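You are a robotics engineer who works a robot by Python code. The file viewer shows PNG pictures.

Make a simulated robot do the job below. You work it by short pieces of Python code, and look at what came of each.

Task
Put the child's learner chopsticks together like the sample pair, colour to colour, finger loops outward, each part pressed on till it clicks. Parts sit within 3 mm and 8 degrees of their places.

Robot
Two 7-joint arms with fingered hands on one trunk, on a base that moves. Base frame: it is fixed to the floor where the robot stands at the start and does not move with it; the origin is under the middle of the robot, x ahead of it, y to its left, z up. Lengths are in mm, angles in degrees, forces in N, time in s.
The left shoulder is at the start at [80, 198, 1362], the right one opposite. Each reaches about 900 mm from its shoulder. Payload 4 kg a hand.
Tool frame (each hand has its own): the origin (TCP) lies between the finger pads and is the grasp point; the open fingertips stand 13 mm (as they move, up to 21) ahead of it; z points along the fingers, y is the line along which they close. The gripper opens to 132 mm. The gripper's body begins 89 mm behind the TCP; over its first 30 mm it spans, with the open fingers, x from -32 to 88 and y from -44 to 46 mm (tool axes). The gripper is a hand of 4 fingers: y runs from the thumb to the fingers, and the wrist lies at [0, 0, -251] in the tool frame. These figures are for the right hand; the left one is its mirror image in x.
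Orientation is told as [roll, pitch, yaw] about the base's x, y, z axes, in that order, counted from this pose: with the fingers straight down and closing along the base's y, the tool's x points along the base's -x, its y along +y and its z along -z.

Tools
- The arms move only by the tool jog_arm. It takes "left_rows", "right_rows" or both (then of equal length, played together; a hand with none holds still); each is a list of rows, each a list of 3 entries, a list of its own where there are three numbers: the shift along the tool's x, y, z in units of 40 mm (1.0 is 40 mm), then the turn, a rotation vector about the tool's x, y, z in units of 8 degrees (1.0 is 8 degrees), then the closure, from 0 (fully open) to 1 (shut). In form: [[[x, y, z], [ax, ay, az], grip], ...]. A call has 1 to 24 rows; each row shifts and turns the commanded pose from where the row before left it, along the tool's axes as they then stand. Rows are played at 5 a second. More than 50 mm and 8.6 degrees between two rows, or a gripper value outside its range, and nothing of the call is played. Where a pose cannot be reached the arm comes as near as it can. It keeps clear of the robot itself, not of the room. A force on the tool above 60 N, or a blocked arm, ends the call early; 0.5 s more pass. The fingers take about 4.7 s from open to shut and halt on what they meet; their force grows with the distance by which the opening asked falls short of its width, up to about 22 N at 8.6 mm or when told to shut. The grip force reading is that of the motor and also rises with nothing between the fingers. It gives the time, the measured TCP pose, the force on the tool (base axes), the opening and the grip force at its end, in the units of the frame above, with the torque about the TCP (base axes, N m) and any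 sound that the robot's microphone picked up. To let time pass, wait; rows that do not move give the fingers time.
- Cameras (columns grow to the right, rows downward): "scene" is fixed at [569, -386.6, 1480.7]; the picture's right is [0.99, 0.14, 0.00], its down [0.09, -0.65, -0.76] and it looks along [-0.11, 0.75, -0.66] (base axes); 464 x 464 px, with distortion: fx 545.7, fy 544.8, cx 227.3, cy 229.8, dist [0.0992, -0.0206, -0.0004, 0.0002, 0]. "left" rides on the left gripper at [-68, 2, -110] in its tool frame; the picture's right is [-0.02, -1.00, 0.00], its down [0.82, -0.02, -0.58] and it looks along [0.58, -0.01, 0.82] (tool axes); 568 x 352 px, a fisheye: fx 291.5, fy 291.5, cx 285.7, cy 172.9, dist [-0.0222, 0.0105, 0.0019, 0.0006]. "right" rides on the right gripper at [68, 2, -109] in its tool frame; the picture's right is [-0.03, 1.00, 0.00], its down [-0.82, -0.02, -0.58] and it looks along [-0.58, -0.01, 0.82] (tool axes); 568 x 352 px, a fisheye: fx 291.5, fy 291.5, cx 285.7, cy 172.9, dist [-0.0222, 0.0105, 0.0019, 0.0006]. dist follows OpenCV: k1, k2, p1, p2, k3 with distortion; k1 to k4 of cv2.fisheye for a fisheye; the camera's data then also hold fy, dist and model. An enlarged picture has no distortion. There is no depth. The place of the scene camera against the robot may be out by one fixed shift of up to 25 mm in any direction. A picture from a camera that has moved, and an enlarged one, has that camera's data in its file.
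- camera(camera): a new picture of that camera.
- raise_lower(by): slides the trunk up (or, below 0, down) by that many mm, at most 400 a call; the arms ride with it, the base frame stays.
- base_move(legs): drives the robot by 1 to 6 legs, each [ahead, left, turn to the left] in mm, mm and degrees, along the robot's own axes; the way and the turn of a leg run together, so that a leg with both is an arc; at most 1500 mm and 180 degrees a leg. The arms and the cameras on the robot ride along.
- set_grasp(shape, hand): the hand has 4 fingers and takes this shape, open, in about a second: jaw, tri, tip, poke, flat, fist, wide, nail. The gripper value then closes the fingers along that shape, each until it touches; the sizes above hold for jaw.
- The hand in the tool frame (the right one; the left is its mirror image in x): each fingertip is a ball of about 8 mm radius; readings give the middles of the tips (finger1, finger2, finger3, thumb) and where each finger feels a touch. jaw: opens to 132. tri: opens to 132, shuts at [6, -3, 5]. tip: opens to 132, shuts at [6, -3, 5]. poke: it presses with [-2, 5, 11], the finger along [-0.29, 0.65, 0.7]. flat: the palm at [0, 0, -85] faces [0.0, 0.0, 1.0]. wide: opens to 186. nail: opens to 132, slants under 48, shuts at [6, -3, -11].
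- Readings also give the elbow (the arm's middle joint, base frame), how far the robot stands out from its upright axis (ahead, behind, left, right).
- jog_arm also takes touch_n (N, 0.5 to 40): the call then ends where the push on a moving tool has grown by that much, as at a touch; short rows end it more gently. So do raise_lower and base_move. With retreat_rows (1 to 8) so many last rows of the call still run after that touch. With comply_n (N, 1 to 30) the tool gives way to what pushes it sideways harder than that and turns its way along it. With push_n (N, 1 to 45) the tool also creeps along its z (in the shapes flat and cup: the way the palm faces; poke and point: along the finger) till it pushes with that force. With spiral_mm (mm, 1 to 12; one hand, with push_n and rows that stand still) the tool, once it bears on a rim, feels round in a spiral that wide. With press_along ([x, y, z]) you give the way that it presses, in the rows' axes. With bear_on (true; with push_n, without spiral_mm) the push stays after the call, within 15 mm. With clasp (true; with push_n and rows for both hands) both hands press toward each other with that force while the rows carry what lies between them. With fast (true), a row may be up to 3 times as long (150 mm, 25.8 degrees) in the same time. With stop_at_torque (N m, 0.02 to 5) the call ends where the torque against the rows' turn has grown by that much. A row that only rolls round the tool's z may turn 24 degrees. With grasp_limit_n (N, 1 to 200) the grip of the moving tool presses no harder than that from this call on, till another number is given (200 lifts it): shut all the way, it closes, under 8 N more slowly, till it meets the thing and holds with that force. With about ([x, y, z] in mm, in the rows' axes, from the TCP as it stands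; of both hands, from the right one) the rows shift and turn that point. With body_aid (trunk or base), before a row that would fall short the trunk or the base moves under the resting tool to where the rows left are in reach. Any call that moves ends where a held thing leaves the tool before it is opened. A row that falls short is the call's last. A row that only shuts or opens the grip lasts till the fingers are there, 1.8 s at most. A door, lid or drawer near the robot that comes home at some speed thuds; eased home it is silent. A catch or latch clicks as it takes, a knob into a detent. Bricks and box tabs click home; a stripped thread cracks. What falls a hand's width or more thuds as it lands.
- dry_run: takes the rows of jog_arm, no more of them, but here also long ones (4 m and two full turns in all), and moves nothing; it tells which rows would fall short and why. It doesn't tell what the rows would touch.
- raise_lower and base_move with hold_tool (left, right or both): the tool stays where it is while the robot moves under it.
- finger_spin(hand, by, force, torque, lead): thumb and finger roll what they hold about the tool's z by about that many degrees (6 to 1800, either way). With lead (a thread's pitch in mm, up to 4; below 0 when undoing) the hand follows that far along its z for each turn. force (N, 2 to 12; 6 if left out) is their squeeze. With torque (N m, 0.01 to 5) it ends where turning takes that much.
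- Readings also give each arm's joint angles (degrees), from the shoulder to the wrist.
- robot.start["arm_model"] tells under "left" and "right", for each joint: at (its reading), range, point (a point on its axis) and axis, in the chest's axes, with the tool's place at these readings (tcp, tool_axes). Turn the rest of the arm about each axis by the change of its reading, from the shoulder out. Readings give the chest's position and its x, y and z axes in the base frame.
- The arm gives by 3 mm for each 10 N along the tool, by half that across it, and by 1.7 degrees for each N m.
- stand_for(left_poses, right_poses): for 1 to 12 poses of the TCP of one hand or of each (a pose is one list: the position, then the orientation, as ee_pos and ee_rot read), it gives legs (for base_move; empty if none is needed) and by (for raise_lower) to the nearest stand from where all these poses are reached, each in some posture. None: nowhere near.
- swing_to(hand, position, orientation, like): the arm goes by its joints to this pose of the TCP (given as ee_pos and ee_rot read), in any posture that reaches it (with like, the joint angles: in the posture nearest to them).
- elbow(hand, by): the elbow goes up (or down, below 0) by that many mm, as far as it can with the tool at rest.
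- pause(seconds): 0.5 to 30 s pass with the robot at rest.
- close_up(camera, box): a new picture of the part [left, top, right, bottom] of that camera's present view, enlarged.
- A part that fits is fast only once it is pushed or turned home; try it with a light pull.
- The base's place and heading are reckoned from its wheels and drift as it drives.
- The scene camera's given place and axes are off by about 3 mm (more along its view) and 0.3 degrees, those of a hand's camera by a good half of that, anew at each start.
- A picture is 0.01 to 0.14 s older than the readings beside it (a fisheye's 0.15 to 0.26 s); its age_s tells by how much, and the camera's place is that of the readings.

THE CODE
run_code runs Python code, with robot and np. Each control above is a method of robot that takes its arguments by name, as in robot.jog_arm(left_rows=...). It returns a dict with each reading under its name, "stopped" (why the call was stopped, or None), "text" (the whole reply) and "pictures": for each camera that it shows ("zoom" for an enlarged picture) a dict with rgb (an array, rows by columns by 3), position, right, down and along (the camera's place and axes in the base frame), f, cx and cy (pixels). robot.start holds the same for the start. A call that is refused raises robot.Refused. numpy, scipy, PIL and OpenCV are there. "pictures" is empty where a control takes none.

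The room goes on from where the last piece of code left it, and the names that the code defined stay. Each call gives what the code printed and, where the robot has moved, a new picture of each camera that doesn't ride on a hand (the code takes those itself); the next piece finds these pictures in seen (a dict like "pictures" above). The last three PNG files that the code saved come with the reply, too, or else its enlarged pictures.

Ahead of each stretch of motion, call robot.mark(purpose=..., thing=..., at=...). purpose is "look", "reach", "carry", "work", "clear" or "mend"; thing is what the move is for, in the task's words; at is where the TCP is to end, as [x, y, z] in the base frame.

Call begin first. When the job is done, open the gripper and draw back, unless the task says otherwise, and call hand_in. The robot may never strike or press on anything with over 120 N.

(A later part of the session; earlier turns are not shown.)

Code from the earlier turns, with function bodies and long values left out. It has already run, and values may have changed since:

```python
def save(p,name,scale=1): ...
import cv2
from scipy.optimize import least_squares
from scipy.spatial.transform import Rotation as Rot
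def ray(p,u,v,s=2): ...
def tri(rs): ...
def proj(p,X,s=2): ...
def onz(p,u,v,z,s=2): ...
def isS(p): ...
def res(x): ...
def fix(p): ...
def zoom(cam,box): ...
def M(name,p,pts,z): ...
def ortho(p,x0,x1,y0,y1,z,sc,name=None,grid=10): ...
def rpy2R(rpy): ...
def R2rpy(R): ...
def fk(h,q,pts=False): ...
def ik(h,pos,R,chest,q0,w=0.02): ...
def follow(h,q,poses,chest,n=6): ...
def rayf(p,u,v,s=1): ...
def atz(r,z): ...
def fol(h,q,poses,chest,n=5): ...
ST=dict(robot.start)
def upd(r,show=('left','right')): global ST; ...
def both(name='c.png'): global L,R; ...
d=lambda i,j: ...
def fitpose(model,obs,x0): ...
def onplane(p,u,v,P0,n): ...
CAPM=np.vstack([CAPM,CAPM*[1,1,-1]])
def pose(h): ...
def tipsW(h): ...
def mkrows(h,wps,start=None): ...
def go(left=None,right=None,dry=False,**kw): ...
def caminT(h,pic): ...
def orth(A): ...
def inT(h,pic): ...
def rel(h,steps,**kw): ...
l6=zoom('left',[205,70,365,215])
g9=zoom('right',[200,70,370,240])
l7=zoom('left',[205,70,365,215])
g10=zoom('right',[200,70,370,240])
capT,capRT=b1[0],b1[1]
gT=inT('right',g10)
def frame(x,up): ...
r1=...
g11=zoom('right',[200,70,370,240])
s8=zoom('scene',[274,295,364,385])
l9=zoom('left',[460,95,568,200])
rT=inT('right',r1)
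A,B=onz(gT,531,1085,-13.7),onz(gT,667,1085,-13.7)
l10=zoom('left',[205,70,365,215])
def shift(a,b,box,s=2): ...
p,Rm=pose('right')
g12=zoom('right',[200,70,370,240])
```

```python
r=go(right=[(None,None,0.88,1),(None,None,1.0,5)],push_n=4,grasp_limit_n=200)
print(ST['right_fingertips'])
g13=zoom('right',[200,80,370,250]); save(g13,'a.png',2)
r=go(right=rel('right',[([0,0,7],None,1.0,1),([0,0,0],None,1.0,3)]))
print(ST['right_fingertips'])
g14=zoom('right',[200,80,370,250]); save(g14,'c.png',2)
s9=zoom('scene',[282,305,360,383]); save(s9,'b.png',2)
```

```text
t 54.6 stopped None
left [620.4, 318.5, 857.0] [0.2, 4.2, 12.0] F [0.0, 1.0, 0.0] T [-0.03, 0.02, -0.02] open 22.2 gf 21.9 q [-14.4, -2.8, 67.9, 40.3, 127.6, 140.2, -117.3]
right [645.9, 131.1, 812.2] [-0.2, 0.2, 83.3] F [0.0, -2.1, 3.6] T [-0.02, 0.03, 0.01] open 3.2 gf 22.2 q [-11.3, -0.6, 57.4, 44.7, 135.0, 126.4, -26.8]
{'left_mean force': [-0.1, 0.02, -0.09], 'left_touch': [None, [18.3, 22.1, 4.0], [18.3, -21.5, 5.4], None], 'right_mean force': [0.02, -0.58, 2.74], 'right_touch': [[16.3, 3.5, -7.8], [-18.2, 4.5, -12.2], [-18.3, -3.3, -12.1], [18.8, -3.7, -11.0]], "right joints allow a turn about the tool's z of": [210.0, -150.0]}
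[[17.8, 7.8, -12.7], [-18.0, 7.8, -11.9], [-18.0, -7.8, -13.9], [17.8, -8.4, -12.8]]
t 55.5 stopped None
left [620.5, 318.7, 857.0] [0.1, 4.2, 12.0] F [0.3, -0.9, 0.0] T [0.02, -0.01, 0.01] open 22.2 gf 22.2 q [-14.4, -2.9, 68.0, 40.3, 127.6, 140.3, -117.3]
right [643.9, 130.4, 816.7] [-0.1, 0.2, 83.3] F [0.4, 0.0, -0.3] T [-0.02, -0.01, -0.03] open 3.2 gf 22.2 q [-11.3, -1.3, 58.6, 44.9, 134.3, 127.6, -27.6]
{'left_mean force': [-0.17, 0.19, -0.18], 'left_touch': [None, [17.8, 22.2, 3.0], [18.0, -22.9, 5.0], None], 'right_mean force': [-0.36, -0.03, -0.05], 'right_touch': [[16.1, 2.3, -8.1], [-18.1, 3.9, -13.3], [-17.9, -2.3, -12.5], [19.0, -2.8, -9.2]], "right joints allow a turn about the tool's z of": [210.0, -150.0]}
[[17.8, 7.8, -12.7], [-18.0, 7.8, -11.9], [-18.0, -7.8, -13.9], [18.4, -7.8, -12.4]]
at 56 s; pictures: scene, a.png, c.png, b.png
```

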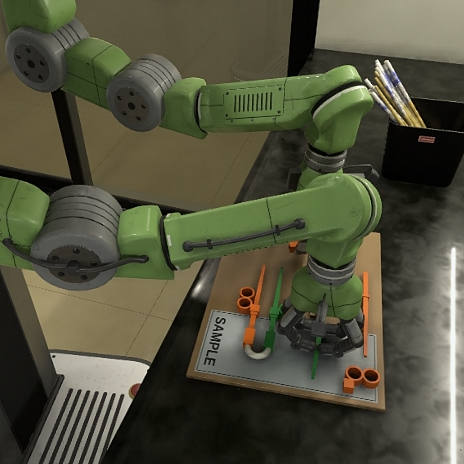

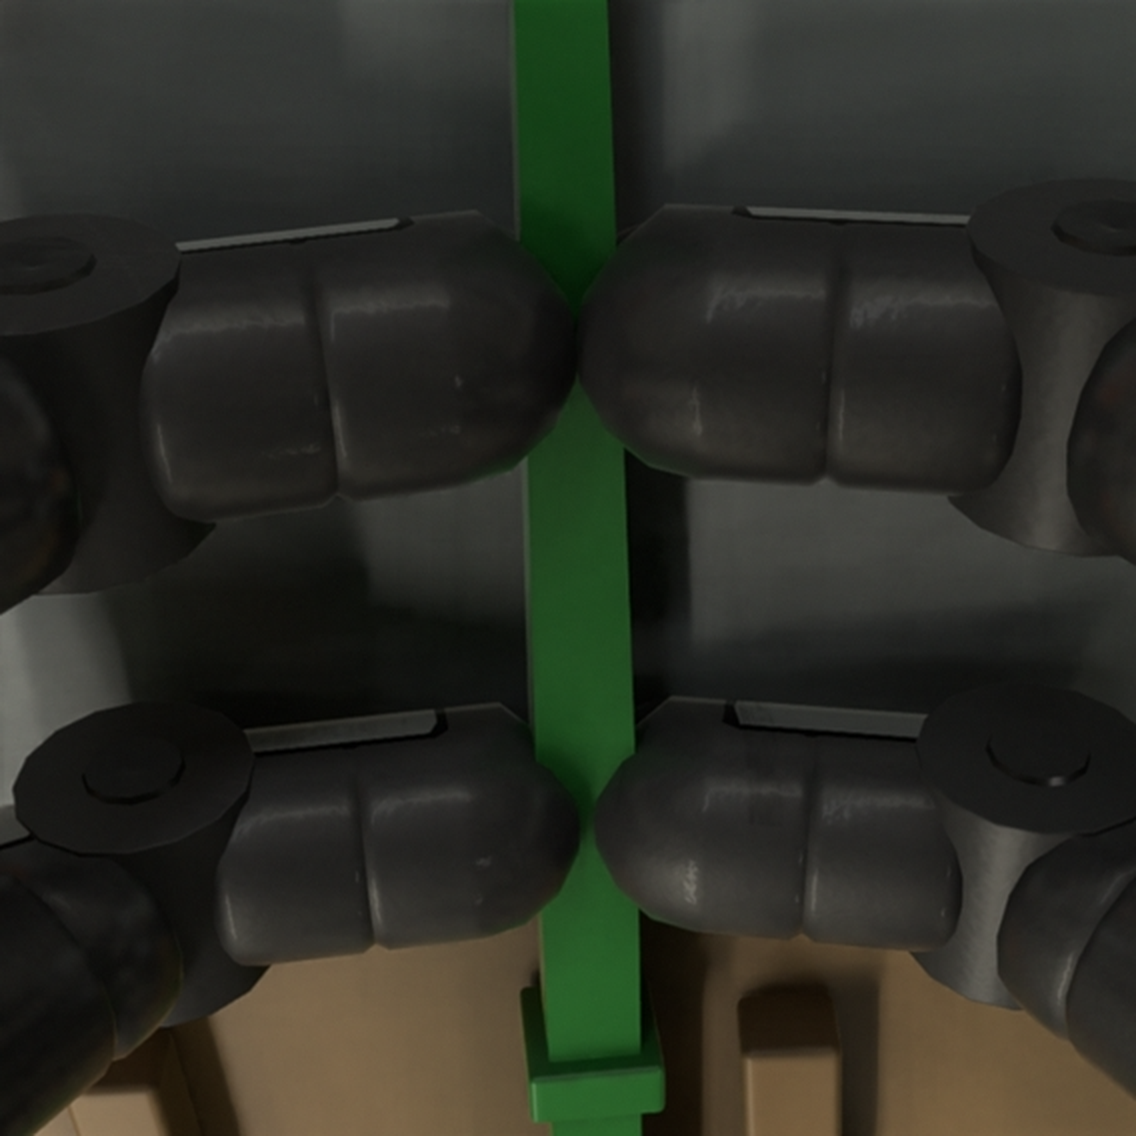

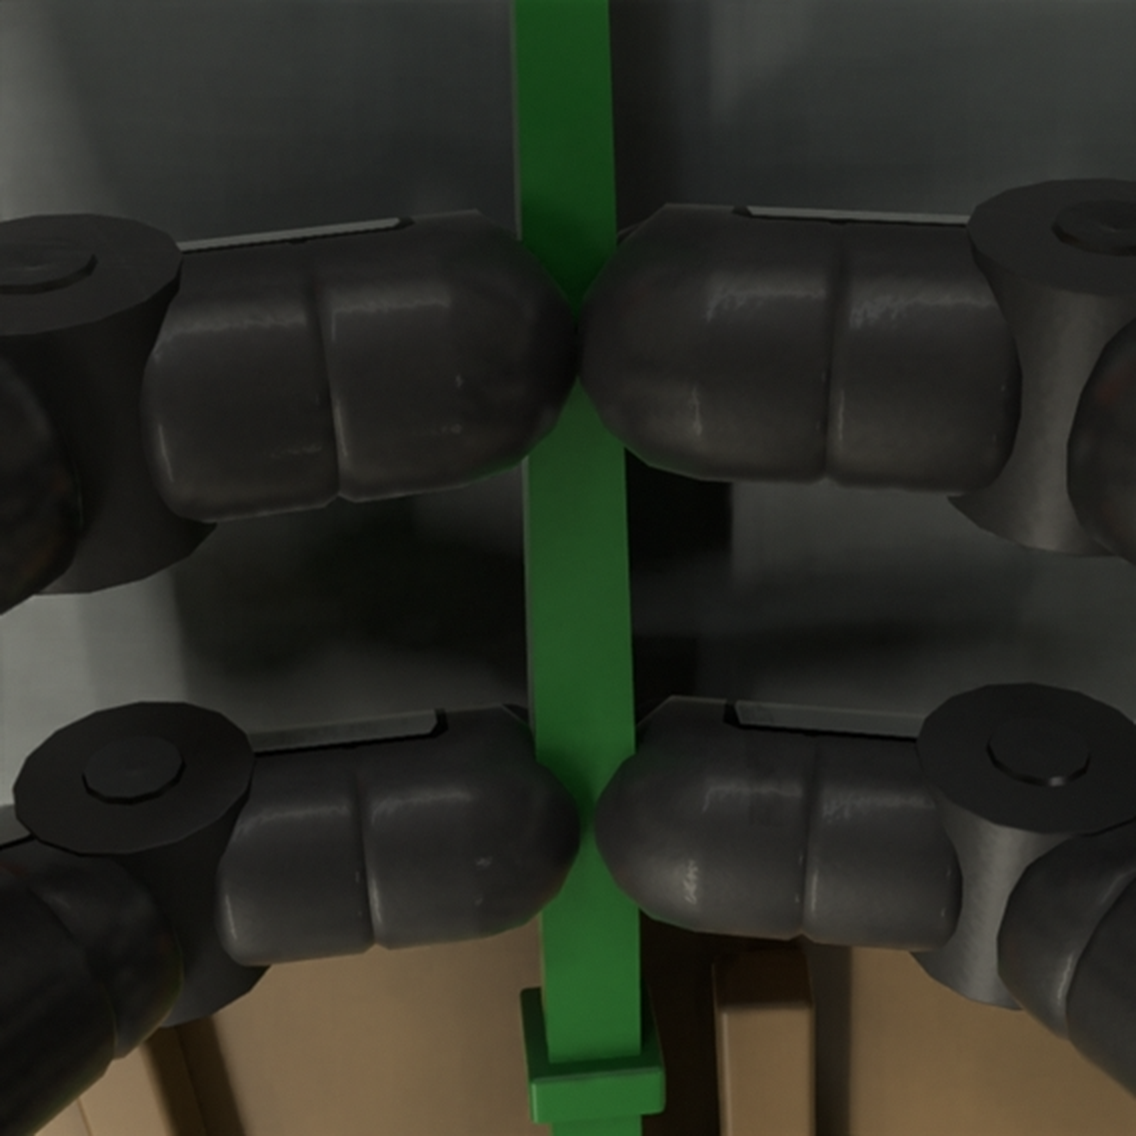

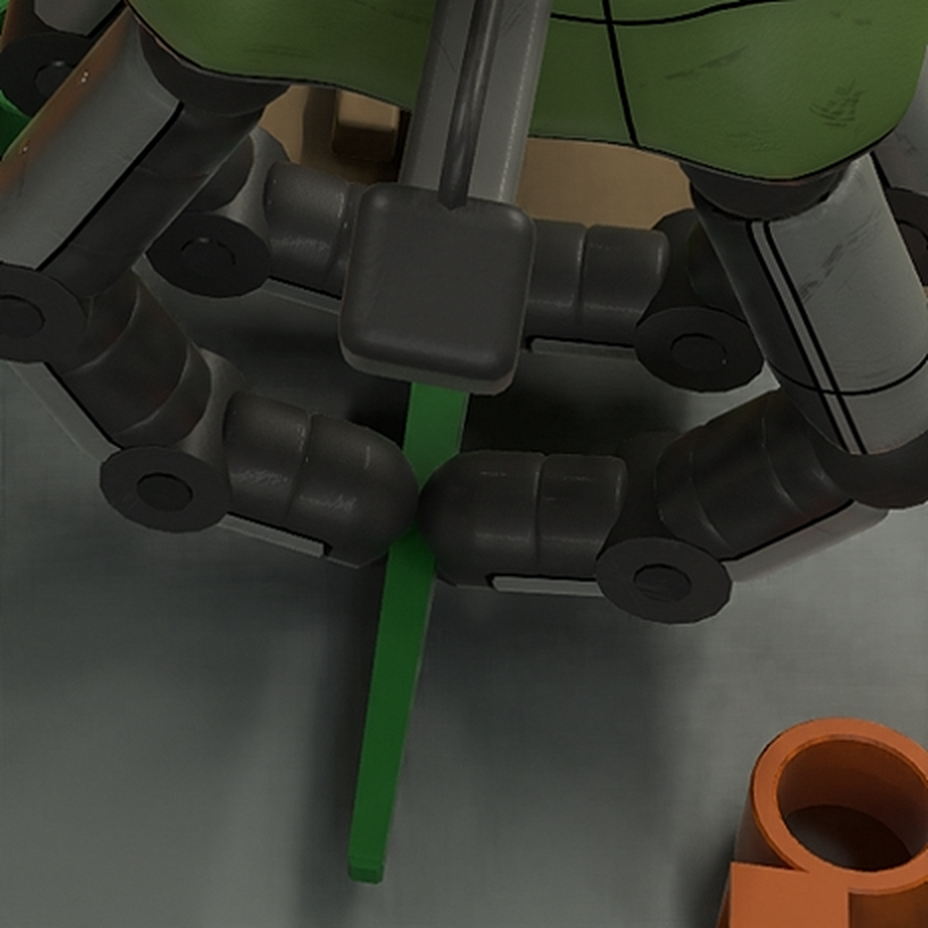

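```python
r2=zoom('right',[243,218,333,308]); save(r2,'a.png',2)
r3=zoom('right',[230,0,330,100]); save(r3,'b.png',2)
l11=zoom('left',[450,80,568,200]); save(l11,'c.png',2)
```

```text
at 56 s; pictures: a.png, b.png, c.png
```

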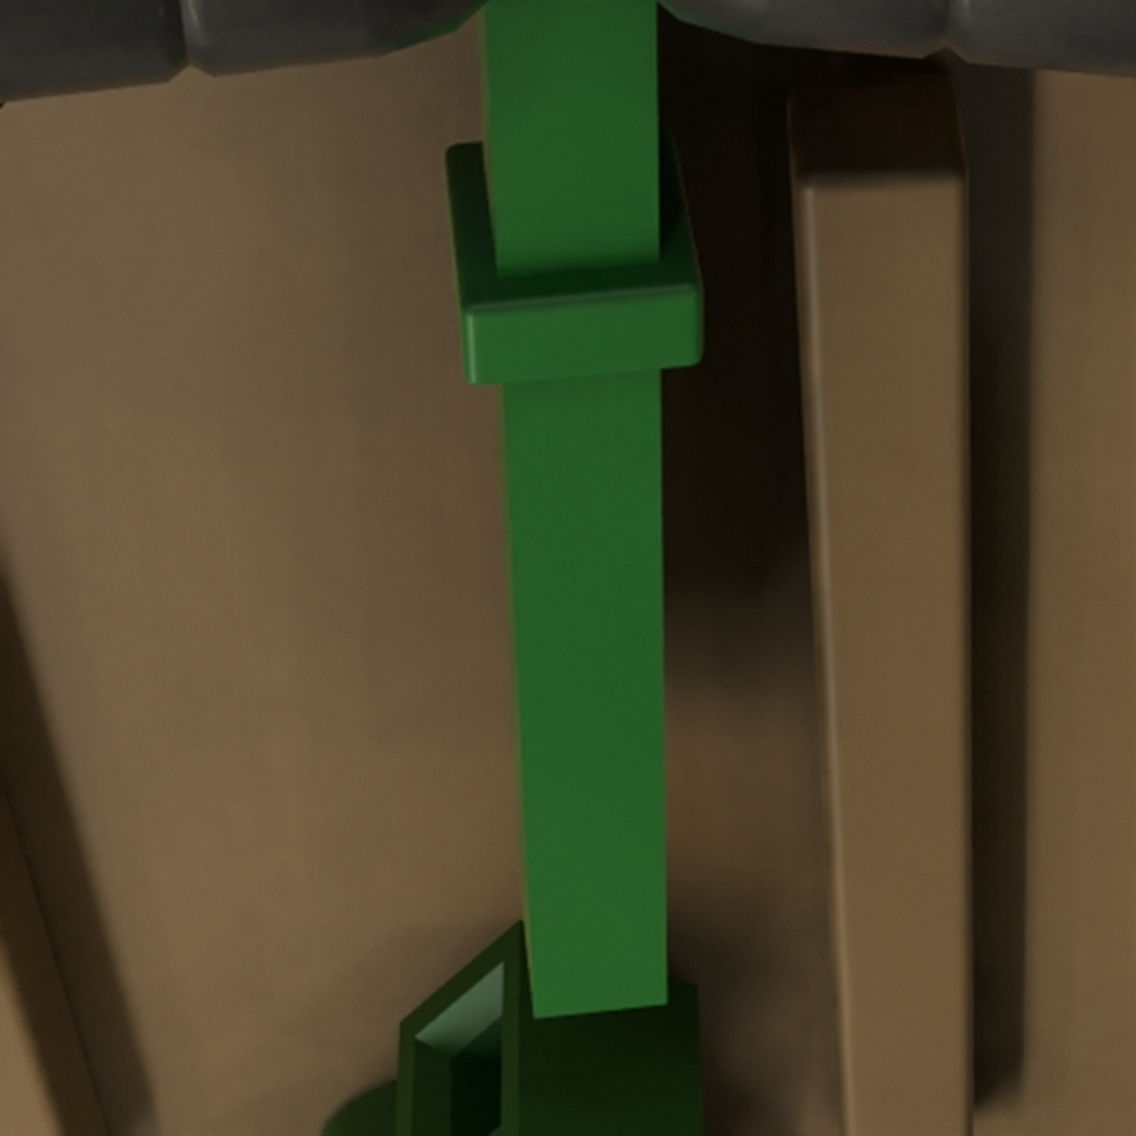

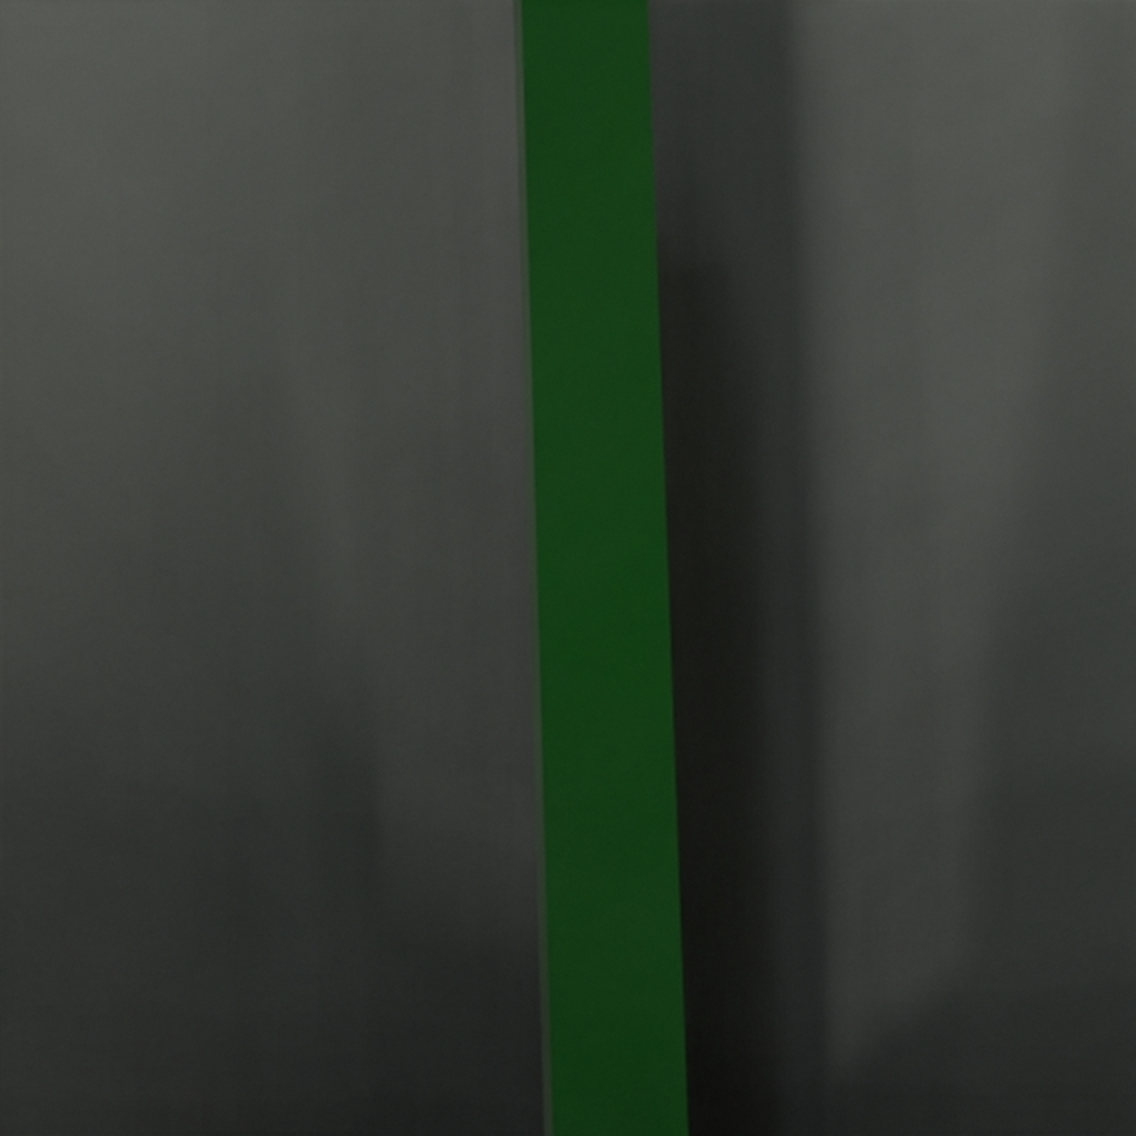

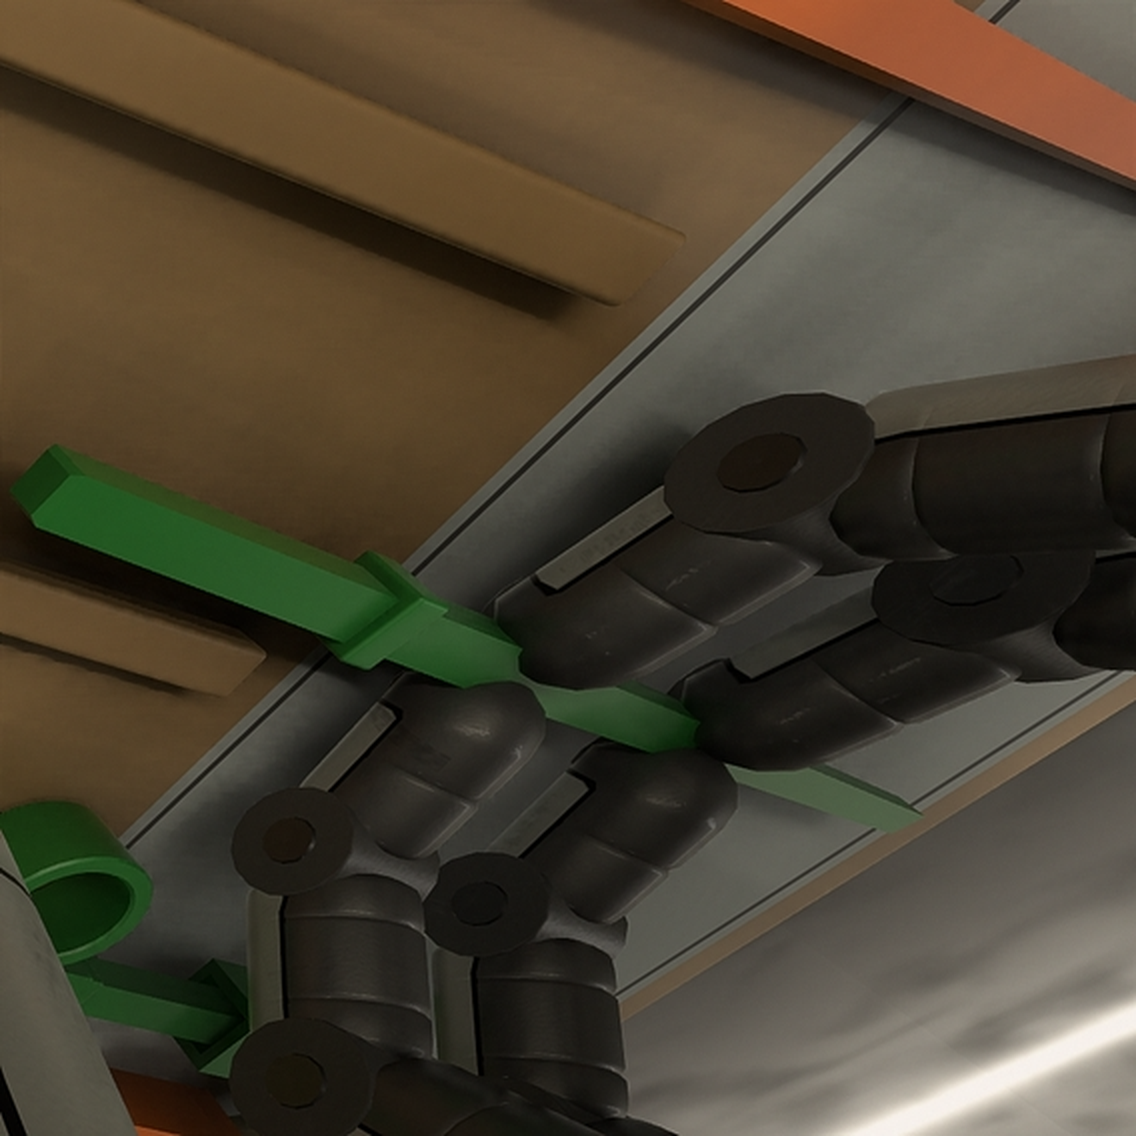

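```python
prs=[((534,1019),(78,474)),((667,1004),(42,528)),((464,308),(448,607)),((701,286),(370,671)),((467,386),(420,596)),((703,364),(341,658))]
TT=[]
for a_,b_ in prs:
    X,e=tri([ray(r2,*a_),ray(l11,*b_)]); TT.append(X); print(X,e)
TT=np.array(TT); print(np.linalg.norm(TT[0]-TT[1]),np.linalg.norm(TT[2]-TT[3]),(TT[2]+TT[3]-TT[0]-TT[1])/2)
hb=3.55; hc=5.25
STM=np.array([[1.3,hb,hb],[1.3,-hb,hb],[58,hc,hc],[58,-hc,hc],[53,hc,hc],[53,-hc,hc],[58,hc,-hc],[58,hb,hb],[58,-hb,hb],[166,2,2],[166,-2,2],[53,hc,-hc]])
oR_=[(534,1019),(667,1004),(464,308),(701,286),(467,386),(703,364),(444,146),(498,275),(659,260)]
xs=np.r_[655,227,826,0,0,np.radians(-96)]
p,Rm=pose('right')
for o in ([(r2,list(range(9)),oR_)],[(l11,[0,1,2,3,4,5,9,10,11],[b for a,b in prs]+[(922,815),(887,833),(368,549)])]):
    a=fitpose(STM,o,xs); print(a[0],a[2],a[3],'inT',Rm.T@(a[0]-p),Rot.from_matrix(Rm.T@a[1]).as_euler('xyz',degrees=True))
a=fitpose(STM,[(inT('right',r2),list(range(9)),oR_)],np.r_[-97,0,-11,np.pi,0,0]); print(a[0],a[2],a[3])
```

```text
[658.47 227.27 831.02] [1.07, 1.07]
[651.46 226.76 830.94] [1.22, 1.22]
[653.79 171.8  830.82] [1.31, 1.31]
[643.51 172.45 830.17] [1.28, 1.28]
[654.36 176.62 831.01] [1.26, 1.26]
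[644.12 177.53 830.1 ] [1.41, 1.41]
7.033676026364494 10.32803604668948 [ -6.32 -54.9   -0.49]
[654.88 232.57 825.38] [  6.42   2.13 -96.53] 1.6728068808241774 inT [-102.72    1.     -9.04] [-173.68   -2.33   -0.17]
[654.76 223.   821.03] [  4.6    1.21 -96.15] 2.2634737488148886 inT [-93.22   0.01  -4.66] [-175.5    -1.41   -0.55]
[-101.21    0.08  -10.47] [-173.72   -2.43   -0.15] 1.672314384920982
at 56 s; pictures: none, as the robot has not moved
```

```python
hb=3.5; hc=5.17
STM=np.array([[1.3,hb,hb],[1.3,-hb,hb],[57,hc,hc],[57,-hc,hc],[52,hc,hc],[52,-hc,hc],[57,hc,-hc],[57,hb,hb],[57,-hb,hb],[166,2,2],[166,-2,2],[52,hc,-hc]])
a=fitpose(STM,[(inT('right',r2),list(range(9)),oR_)],np.r_[-97,0,-11,np.pi,0,0]); print(a[0],a[2],a[3])
buttT=np.array([-98.5,0.1,-12.]); stRT=Rot.from_euler('xyz',[-174,-2,-0.15],degrees=True).as_matrix()
PL=np.array([665,315,858.]); RL=rpy2R([0,3,75])
mouth=PL+RL@capT; Rc=RL@capRT
RR=Rc@stRT.T; PR=mouth+Rc@[12,-15.2,0]-RR@buttT; print(mouth,PR,R2rpy(RR))
args=dict(left=[(PL,RL,None,11)],right=[([640,138,840],[0,1,81],None,5),(PR,RR,None,9)])
t=robot.dry_run(left_rows=mkrows('left',args['left']+[(None,None,None,3)]),right_rows=mkrows('right',args['right']))['text']; print(t)
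if t.startswith('every row'):
    robot.mark(purpose='carry',thing='green chopstick',at=PR.tolist())
    r=go(**args)
    both()
    r1=zoom('right',[215,220,325,330]); save(r1,'a.png',2)
    l8=zoom('left',[205,140,345,280]); save(l8,'b.png',2)
```

```text
[-98.61   0.1  -12.  ] [-173.7    -2.57   -0.16] 1.7035738752189504
[656.83 285.14 848.94] [611.29 182.6  842.86] [ 6.63  3.15 74.51]
every row is in reach
left fingertips at the last pose, as now bent (base frame): [[663.0, 333.0, 856.0], [634.0, 303.0, 855.0], [686.0, 289.0, 854.0], [674.0, 331.0, 857.0]]
right fingertips at the last pose, as now bent (base frame): [[602.0, 168.0, 857.0], [611.0, 203.0, 855.0], [627.0, 198.0, 854.0], [617.0, 164.0, 855.0]]
t 58.6 stopped None
left [664.6, 315.0, 858.3] [-0.1, 3.3, 74.8] F [-0.7, -0.5, 0.3] T [-0.01, -0.02, -0.02] open 22.2 gf 22.0 q [-12.7, 9.3, 48.9, 50.8, 129.5, 139.8, -55.2]
right [613.1, 181.9, 843.3] [6.5, 3.1, 74.3] F [-0.8, -0.5, 0.3] T [0.03, 0.01, -0.06] open 3.2 gf 21.5 q [-17.8, 1.6, 62.9, 38.7, 125.4, 142.2, -21.8]
{'left_touch': [None, [18.8, 22.5, 3.9], [18.2, -22.5, 5.0], None], 'right_touch': [[16.3, 2.3, -8.1], [-17.5, 3.1, -12.8], [-17.8, -4.5, -12.0], [19.1, -2.8, -11.3]], "left joints allow a turn about the tool's z of": [130.0, -240.0], "right joints allow a turn about the tool's z of": [210.0, -160.0]}
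at 59 s; pictures: scene, c.png, a.png, b.png
```

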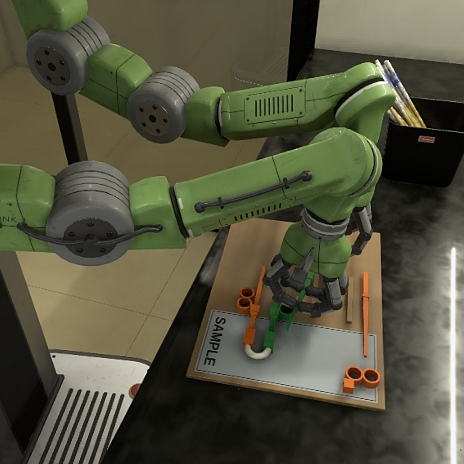

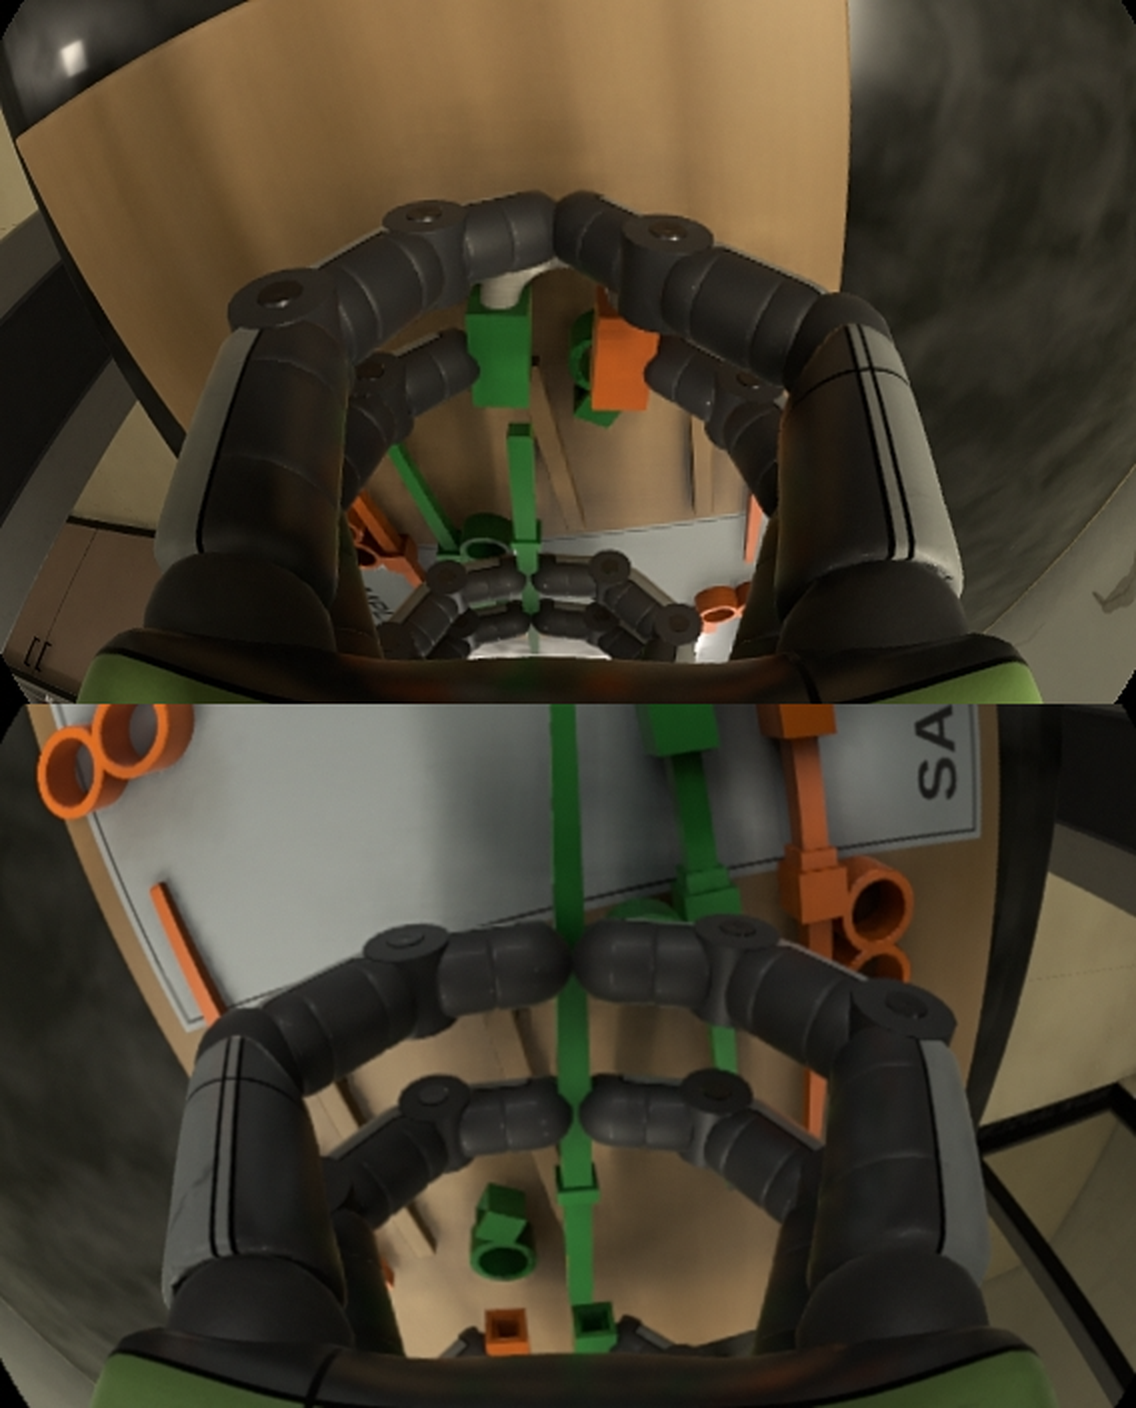

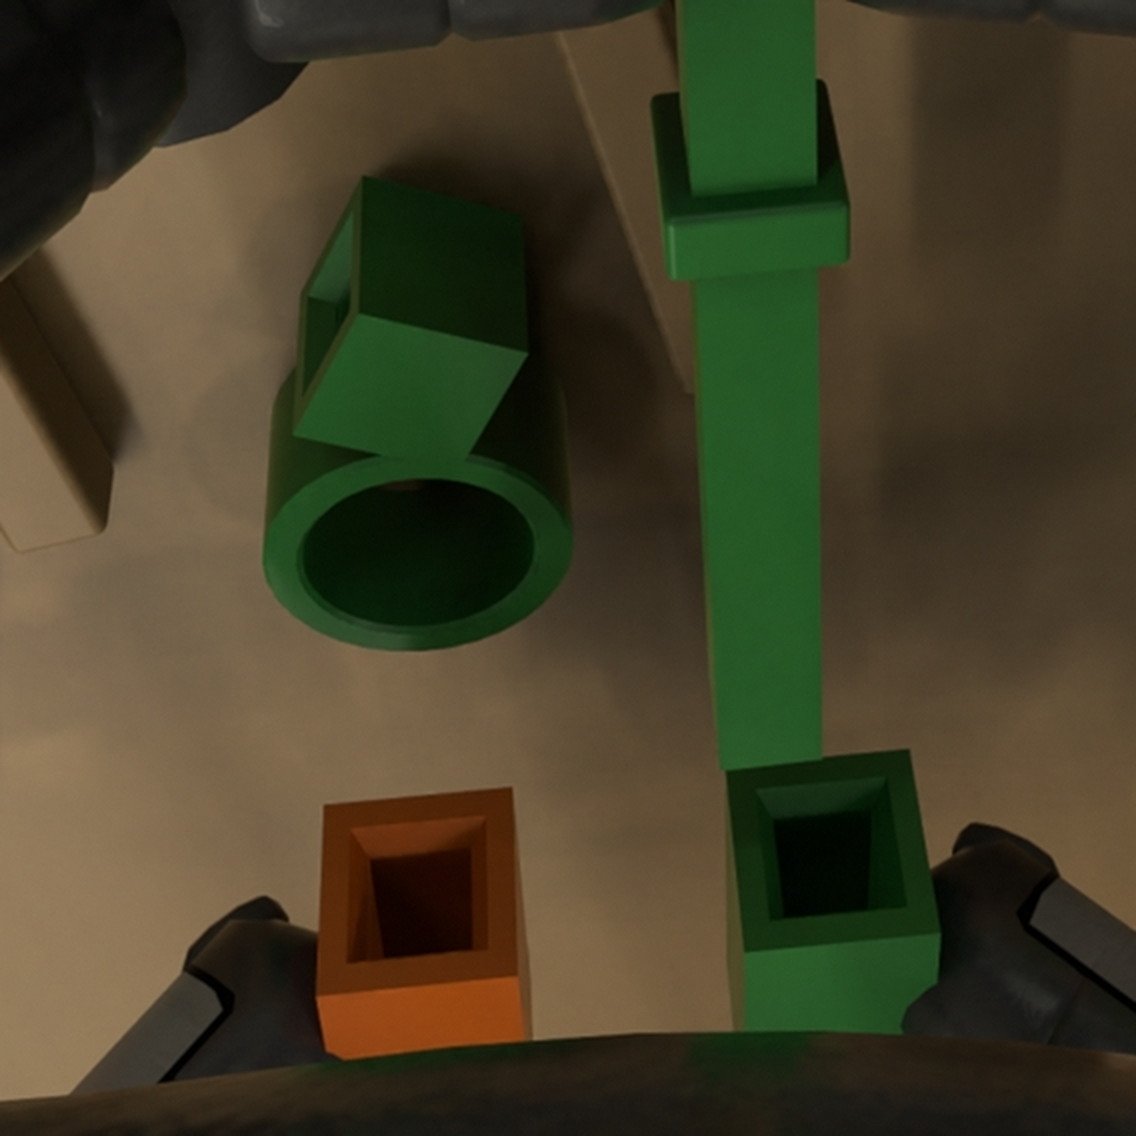

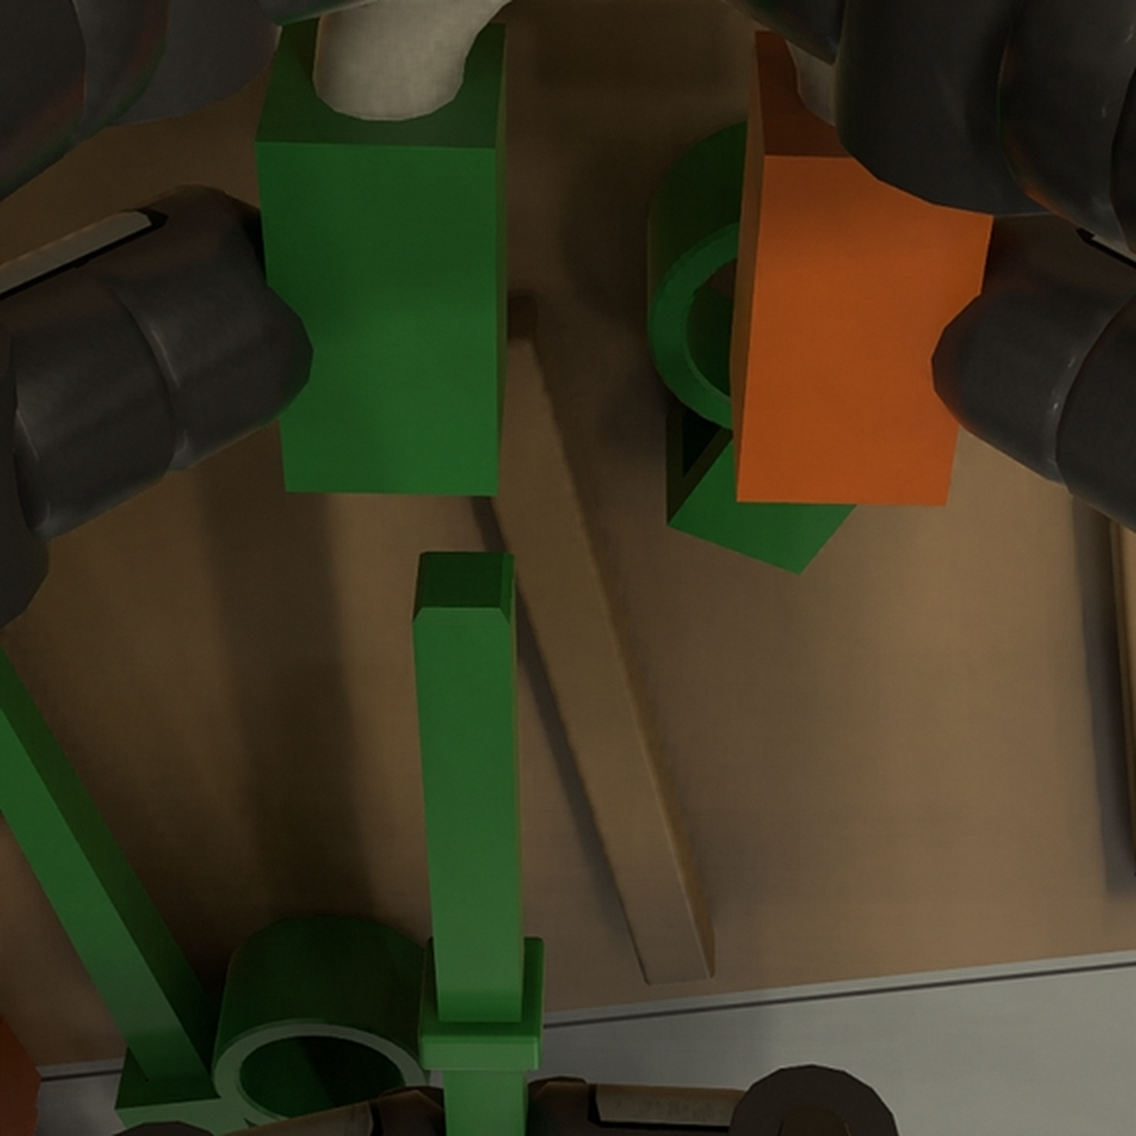

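```python
def joint(models,x0s,obs,verbose=True):
    "obs: (pic, camkey, modelindex, idx, uv); cameras other than the first key get a pose correction"
    keys=list(dict.fromkeys(o[1] for o in obs)); n=len(models)
    def f(x):
        out=[]
        for pic,k,m,idx,uv in obs:
            q=pic; j=keys.index(k)
            if j:
                c=x[6*n+6*(j-1):6*n+6*j]; Rc_=Rot.from_rotvec(c[3:]).as_matrix(); q=dict(pic)
                q['position']=np.array(pic['position'])+c[:3]
                for nm in('right','down','along'): q[nm]=Rc_@np.array(pic[nm])
            Rm=Rot.from_rotvec(x[6*m+3:6*m+6]).as_matrix()
            out+=list((proj(q,models[m][idx]@Rm.T+x[6*m:6*m+3])-np.array(uv)).ravel()/1.2)
        for j in range(1,len(keys)):
            c=x[6*n+6*(j-1):6*n+6*j]; out+=list(c[:3]/(6 if keys[j]=='S' else 2.5))+list(np.degrees(c[3:])/0.4)
        return out
    s=least_squares(f,np.r_[np.concatenate(x0s),np.zeros(6*(len(keys)-1))],x_scale='jac')
    P=[(s.x[6*m:6*m+3],Rot.from_rotvec(s.x[6*m+3:6*m+6]).as_matrix()) for m in range(n)]
    if verbose:
        print('rms',np.sqrt(np.mean(s.fun**2)).round(2),'max',np.abs(s.fun).max().round(1),'cam',s.x[6*n:6*n+3])
        print('cap',P[0][0],Rot.from_matrix(P[0][1]).as_euler('xyz',degrees=True))
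        for m in range(1,n): print('rel',P[0][1].T@(P[m][0]-P[0][0]),Rot.from_matrix(P[0][1].T@P[m][1]).as_euler('xyz',degrees=True))
    return P
def xv(p,Rm): return np.r_[p,Rot.from_matrix(Rm).as_rotvec()]
capL=([0,1,2,3,4,5,7,10,15],[(285,491),(497,495),(495,148),(256,142),(737,501),(946,505),(765,155),(507,23),(756,31)])
P=joint([CAPM,STM],[xv(mouth,Rc),xv(mouth+Rc@[12,-15,0],Rc)],[
 (l8,'L',0,*capL),
 (l8,'L',1,[0,1,2,3,4,5,11],[(510,625),(413,623),(540,1070),(420,1068),(540,1038),(418,1036),(545,937)]),
 (r1,'R',0,[0,1,4,5,8,9,12,13],[(940,932),(744,952),(517,976),(316,996),(909,749),(725,768),(512,787),(324,805)]),
 (r1,'R',1,list(range(9)),[(720,769),(823,759),(666,222),(849,204),(669,281),(851,261),(650,96),(692,196),(817,184)])])
```

```text
rms 0.96 max 2.7 cam [-1.44 -4.78  1.39]
cap [653.   286.35 850.08] [  -0.69   -1.17 -106.12]
rel [ 15.3  -10.68  -0.22] [1.16 0.75 0.92]
at 59 s; pictures: none, as the robot has not moved
```

```python
def aim(P,target,partT,m=1,rot=1.0):
    "right-hand pose that puts part m's origin at target (cap frame), aligned with the cap"
    p,Rm=pose('right'); dR=Rot.from_rotvec(rot*Rot.from_matrix(P[0][1]@P[m][1].T).as_rotvec()).as_matrix()
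    d=P[0][0]+P[0][1]@np.array(target,float)-P[m][0]
    Rn=dR@Rm; return p+Rm@partT+d-Rn@partT, Rn
pn,Rn=aim(P,[3,-15.2,0],buttT); print(pn,R2rpy(Rn))
robot.mark(purpose='carry',thing='green chopstick',at=pn.tolist())
r=go(right=[(pn,Rn,None,4)])
r1=zoom('right',[215,220,325,330]); save(r1,'a.png',2)
l8=zoom('left',[205,140,345,280]); save(l8,'b.png',2)
```

```text
[610.51 195.4  844.67] [ 7.64  3.87 73.44]
t 59.9 stopped None
left [664.5, 315.0, 858.2] [-0.1, 3.3, 74.8] F [-0.4, 0.3, -0.3] T [-0.02, 0.03, 0.0] open 22.2 gf 21.9 q [-12.7, 9.3, 48.9, 50.8, 129.5, 139.8, -55.3]
right [607.8, 195.8, 842.4] [7.6, 3.6, 73.5] F [-0.2, 0.3, 0.2] T [-0.04, 0.01, 0.01] open 3.2 gf 21.9 q [-19.5, 3.2, 61.8, 37.4, 125.0, 143.5, -20.0]
{'left_touch': [None, [18.2, 22.3, 4.1], [18.2, -22.4, 5.0], None], 'right_touch': [[16.0, 1.7, -8.0], [-17.8, 3.1, -12.6], [-17.1, -4.1, -12.2], [18.3, -3.1, -10.8]], "right joints allow a turn about the tool's z of": [210.0, -160.0]}
at 60 s; pictures: scene, a.png, b.png
```

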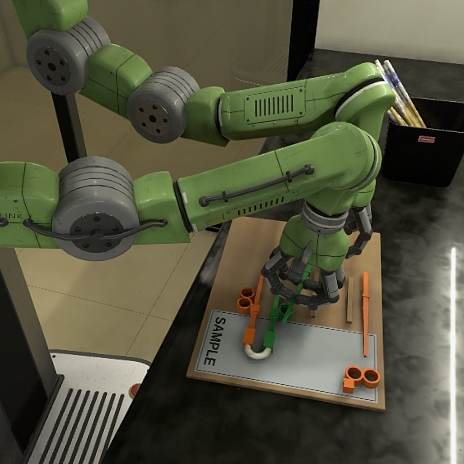

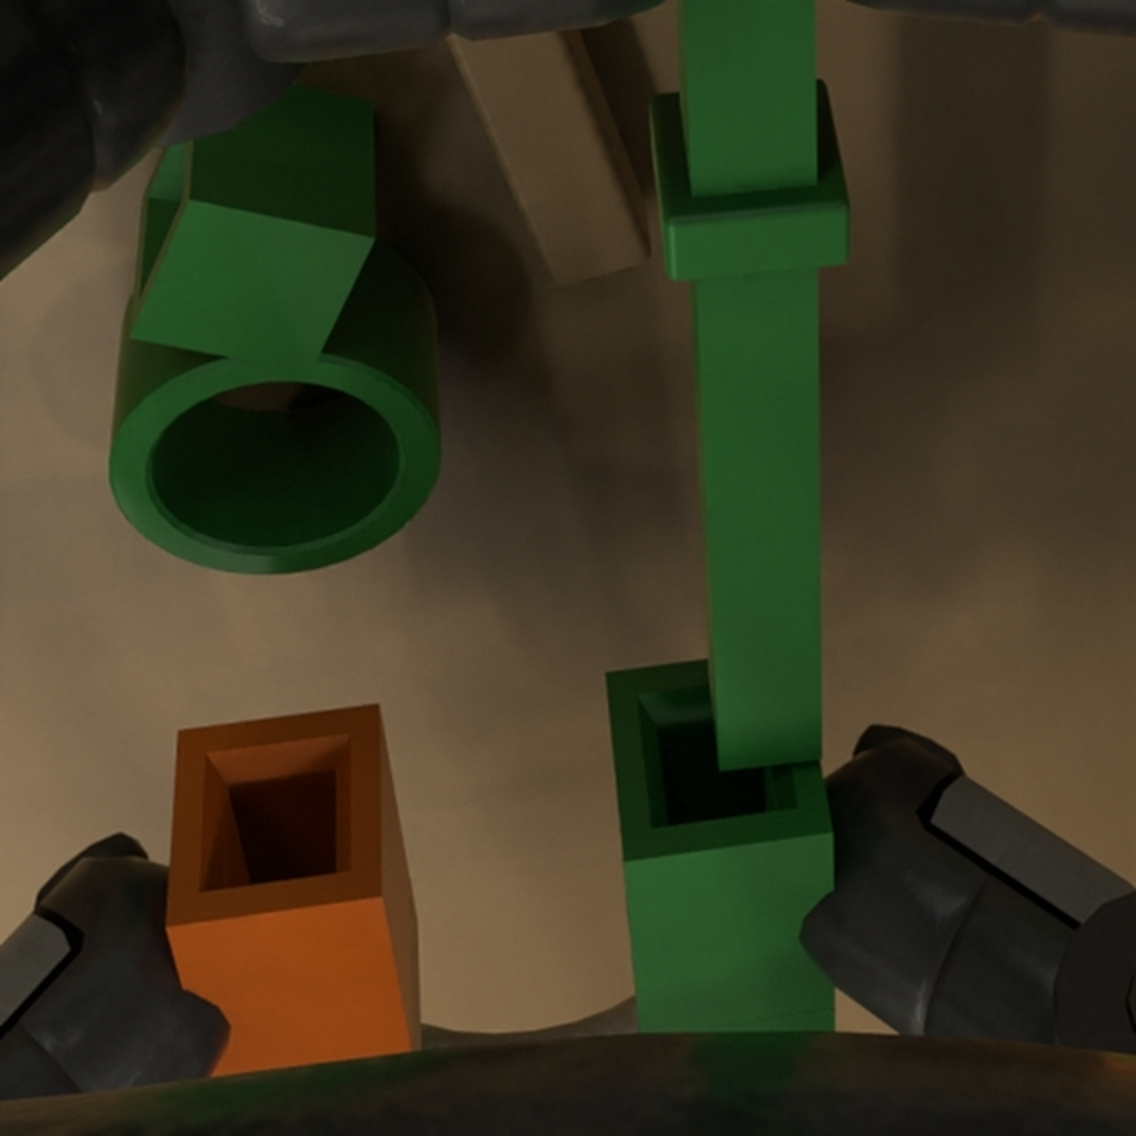

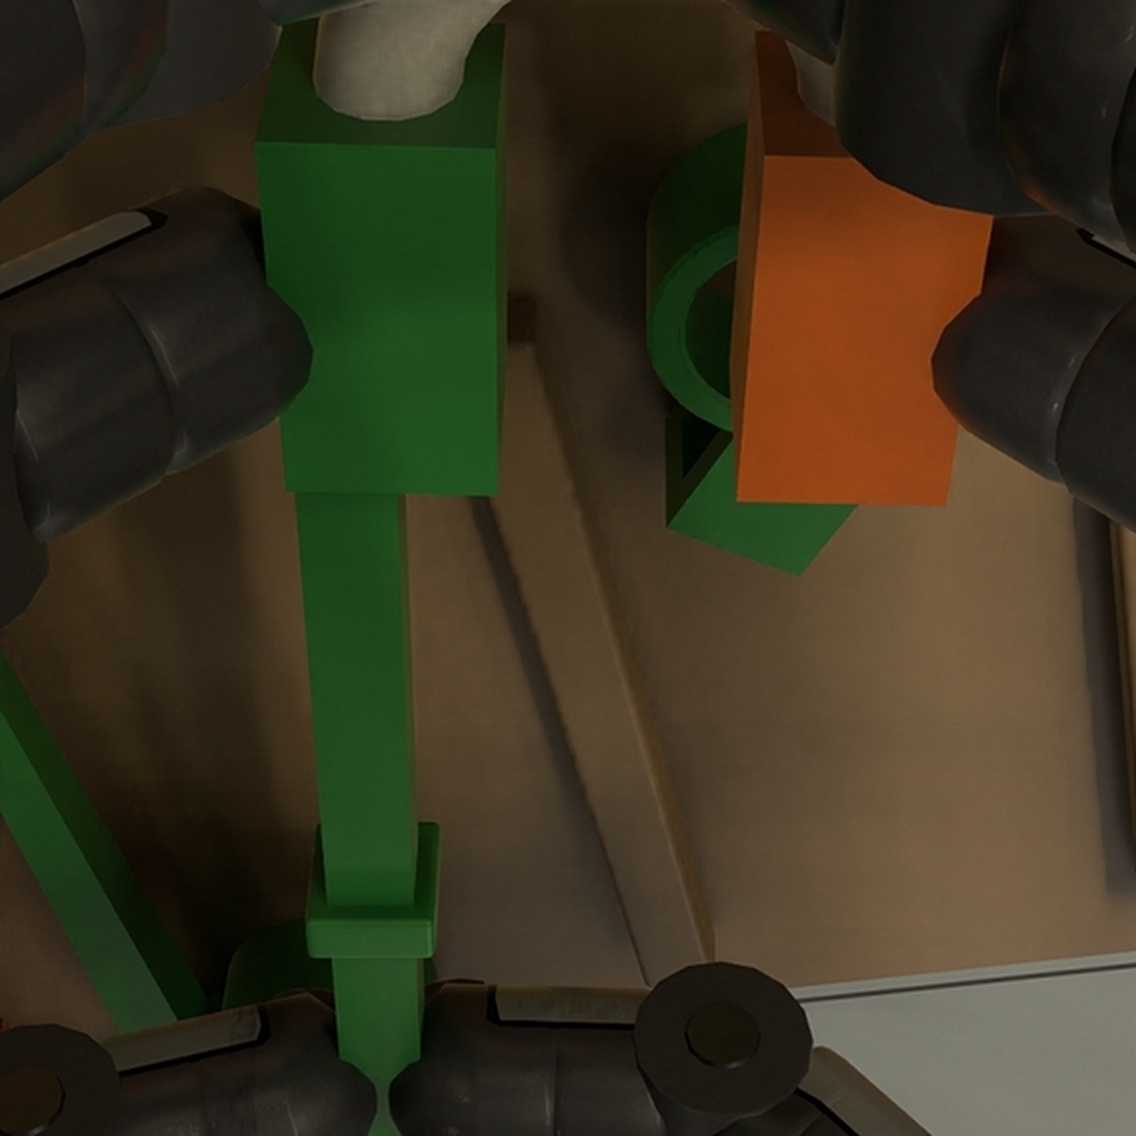

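```python
stR=(list(range(9)),[(720,769),(823,759),(666,222),(849,204),(669,281),(851,261),(650,96),(692,196),(817,184)])
P=joint([CAPM,STM],[xv(*P[0]),xv(*P[1])],[
 (l8,'L',0,*capL),
 (l8,'L',1,[2,3,4,5,11],[(435,959),(307,957),(434,922),(305,920),(440,821)]),
 (r1,'R',0,[0,1,4,5,9,12,13],[(832,832),(623,861),(383,896),(166,927),(606,673),(379,703),(178,731)]),
 (r1,'R',1,*stR)])
```

```text
rms 0.89 max 2.8 cam [-2.16 -1.21  1.98]
cap [653.01 286.26 850.  ] [  -0.42   -1.24 -105.98]
rel [ -0.45 -18.89  -1.35] [-0.62 -0.16 -0.3 ]
at 60 s; pictures: none, as the robot has not moved
```

```python
pn,Rn=aim(P,[1.5,-15.2,0],buttT,rot=0.0); print(pn-pose('right')[0])
r=go(right=[(pn,Rn,None,2),(None,None,None,3)])
r1=zoom('right',[215,220,325,330]); save(r1,'a.png',2)
l8=zoom('left',[205,140,345,280]); save(l8,'b.png',2)
```

```text
[ 3.02 -2.87  1.36]
t 61.0 stopped None
left [664.5, 315.0, 858.2] [-0.1, 3.3, 74.8] F [0.0, -0.6, 0.6] T [-0.01, 0.01, 0.01] open 22.2 gf 22.4 q [-12.7, 9.3, 48.9, 50.8, 129.5, 139.8, -55.2]
right [612.5, 194.5, 845.1] [7.7, 3.7, 73.7] F [-0.2, 1.1, 0.4] T [0.01, -0.01, 0.03] open 3.2 gf 21.8 q [-19.0, 4.2, 61.6, 36.6, 124.8, 143.6, -20.7]
{'left_mean force': [-0.23, -0.48, -0.15], 'left_touch': [None, [17.1, 22.1, 4.2], [18.3, -21.4, 5.2], None], 'right_mean force': [-0.06, -0.12, -0.24], 'right_touch': [[15.1, 2.0, -7.4], [-18.6, 2.6, -11.9], [-19.8, -5.0, -11.8], [19.5, -2.6, -11.0]], "right joints allow a turn about the tool's z of": [210.0, -160.0]}
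at 61 s; pictures: scene, a.png, b.png
```

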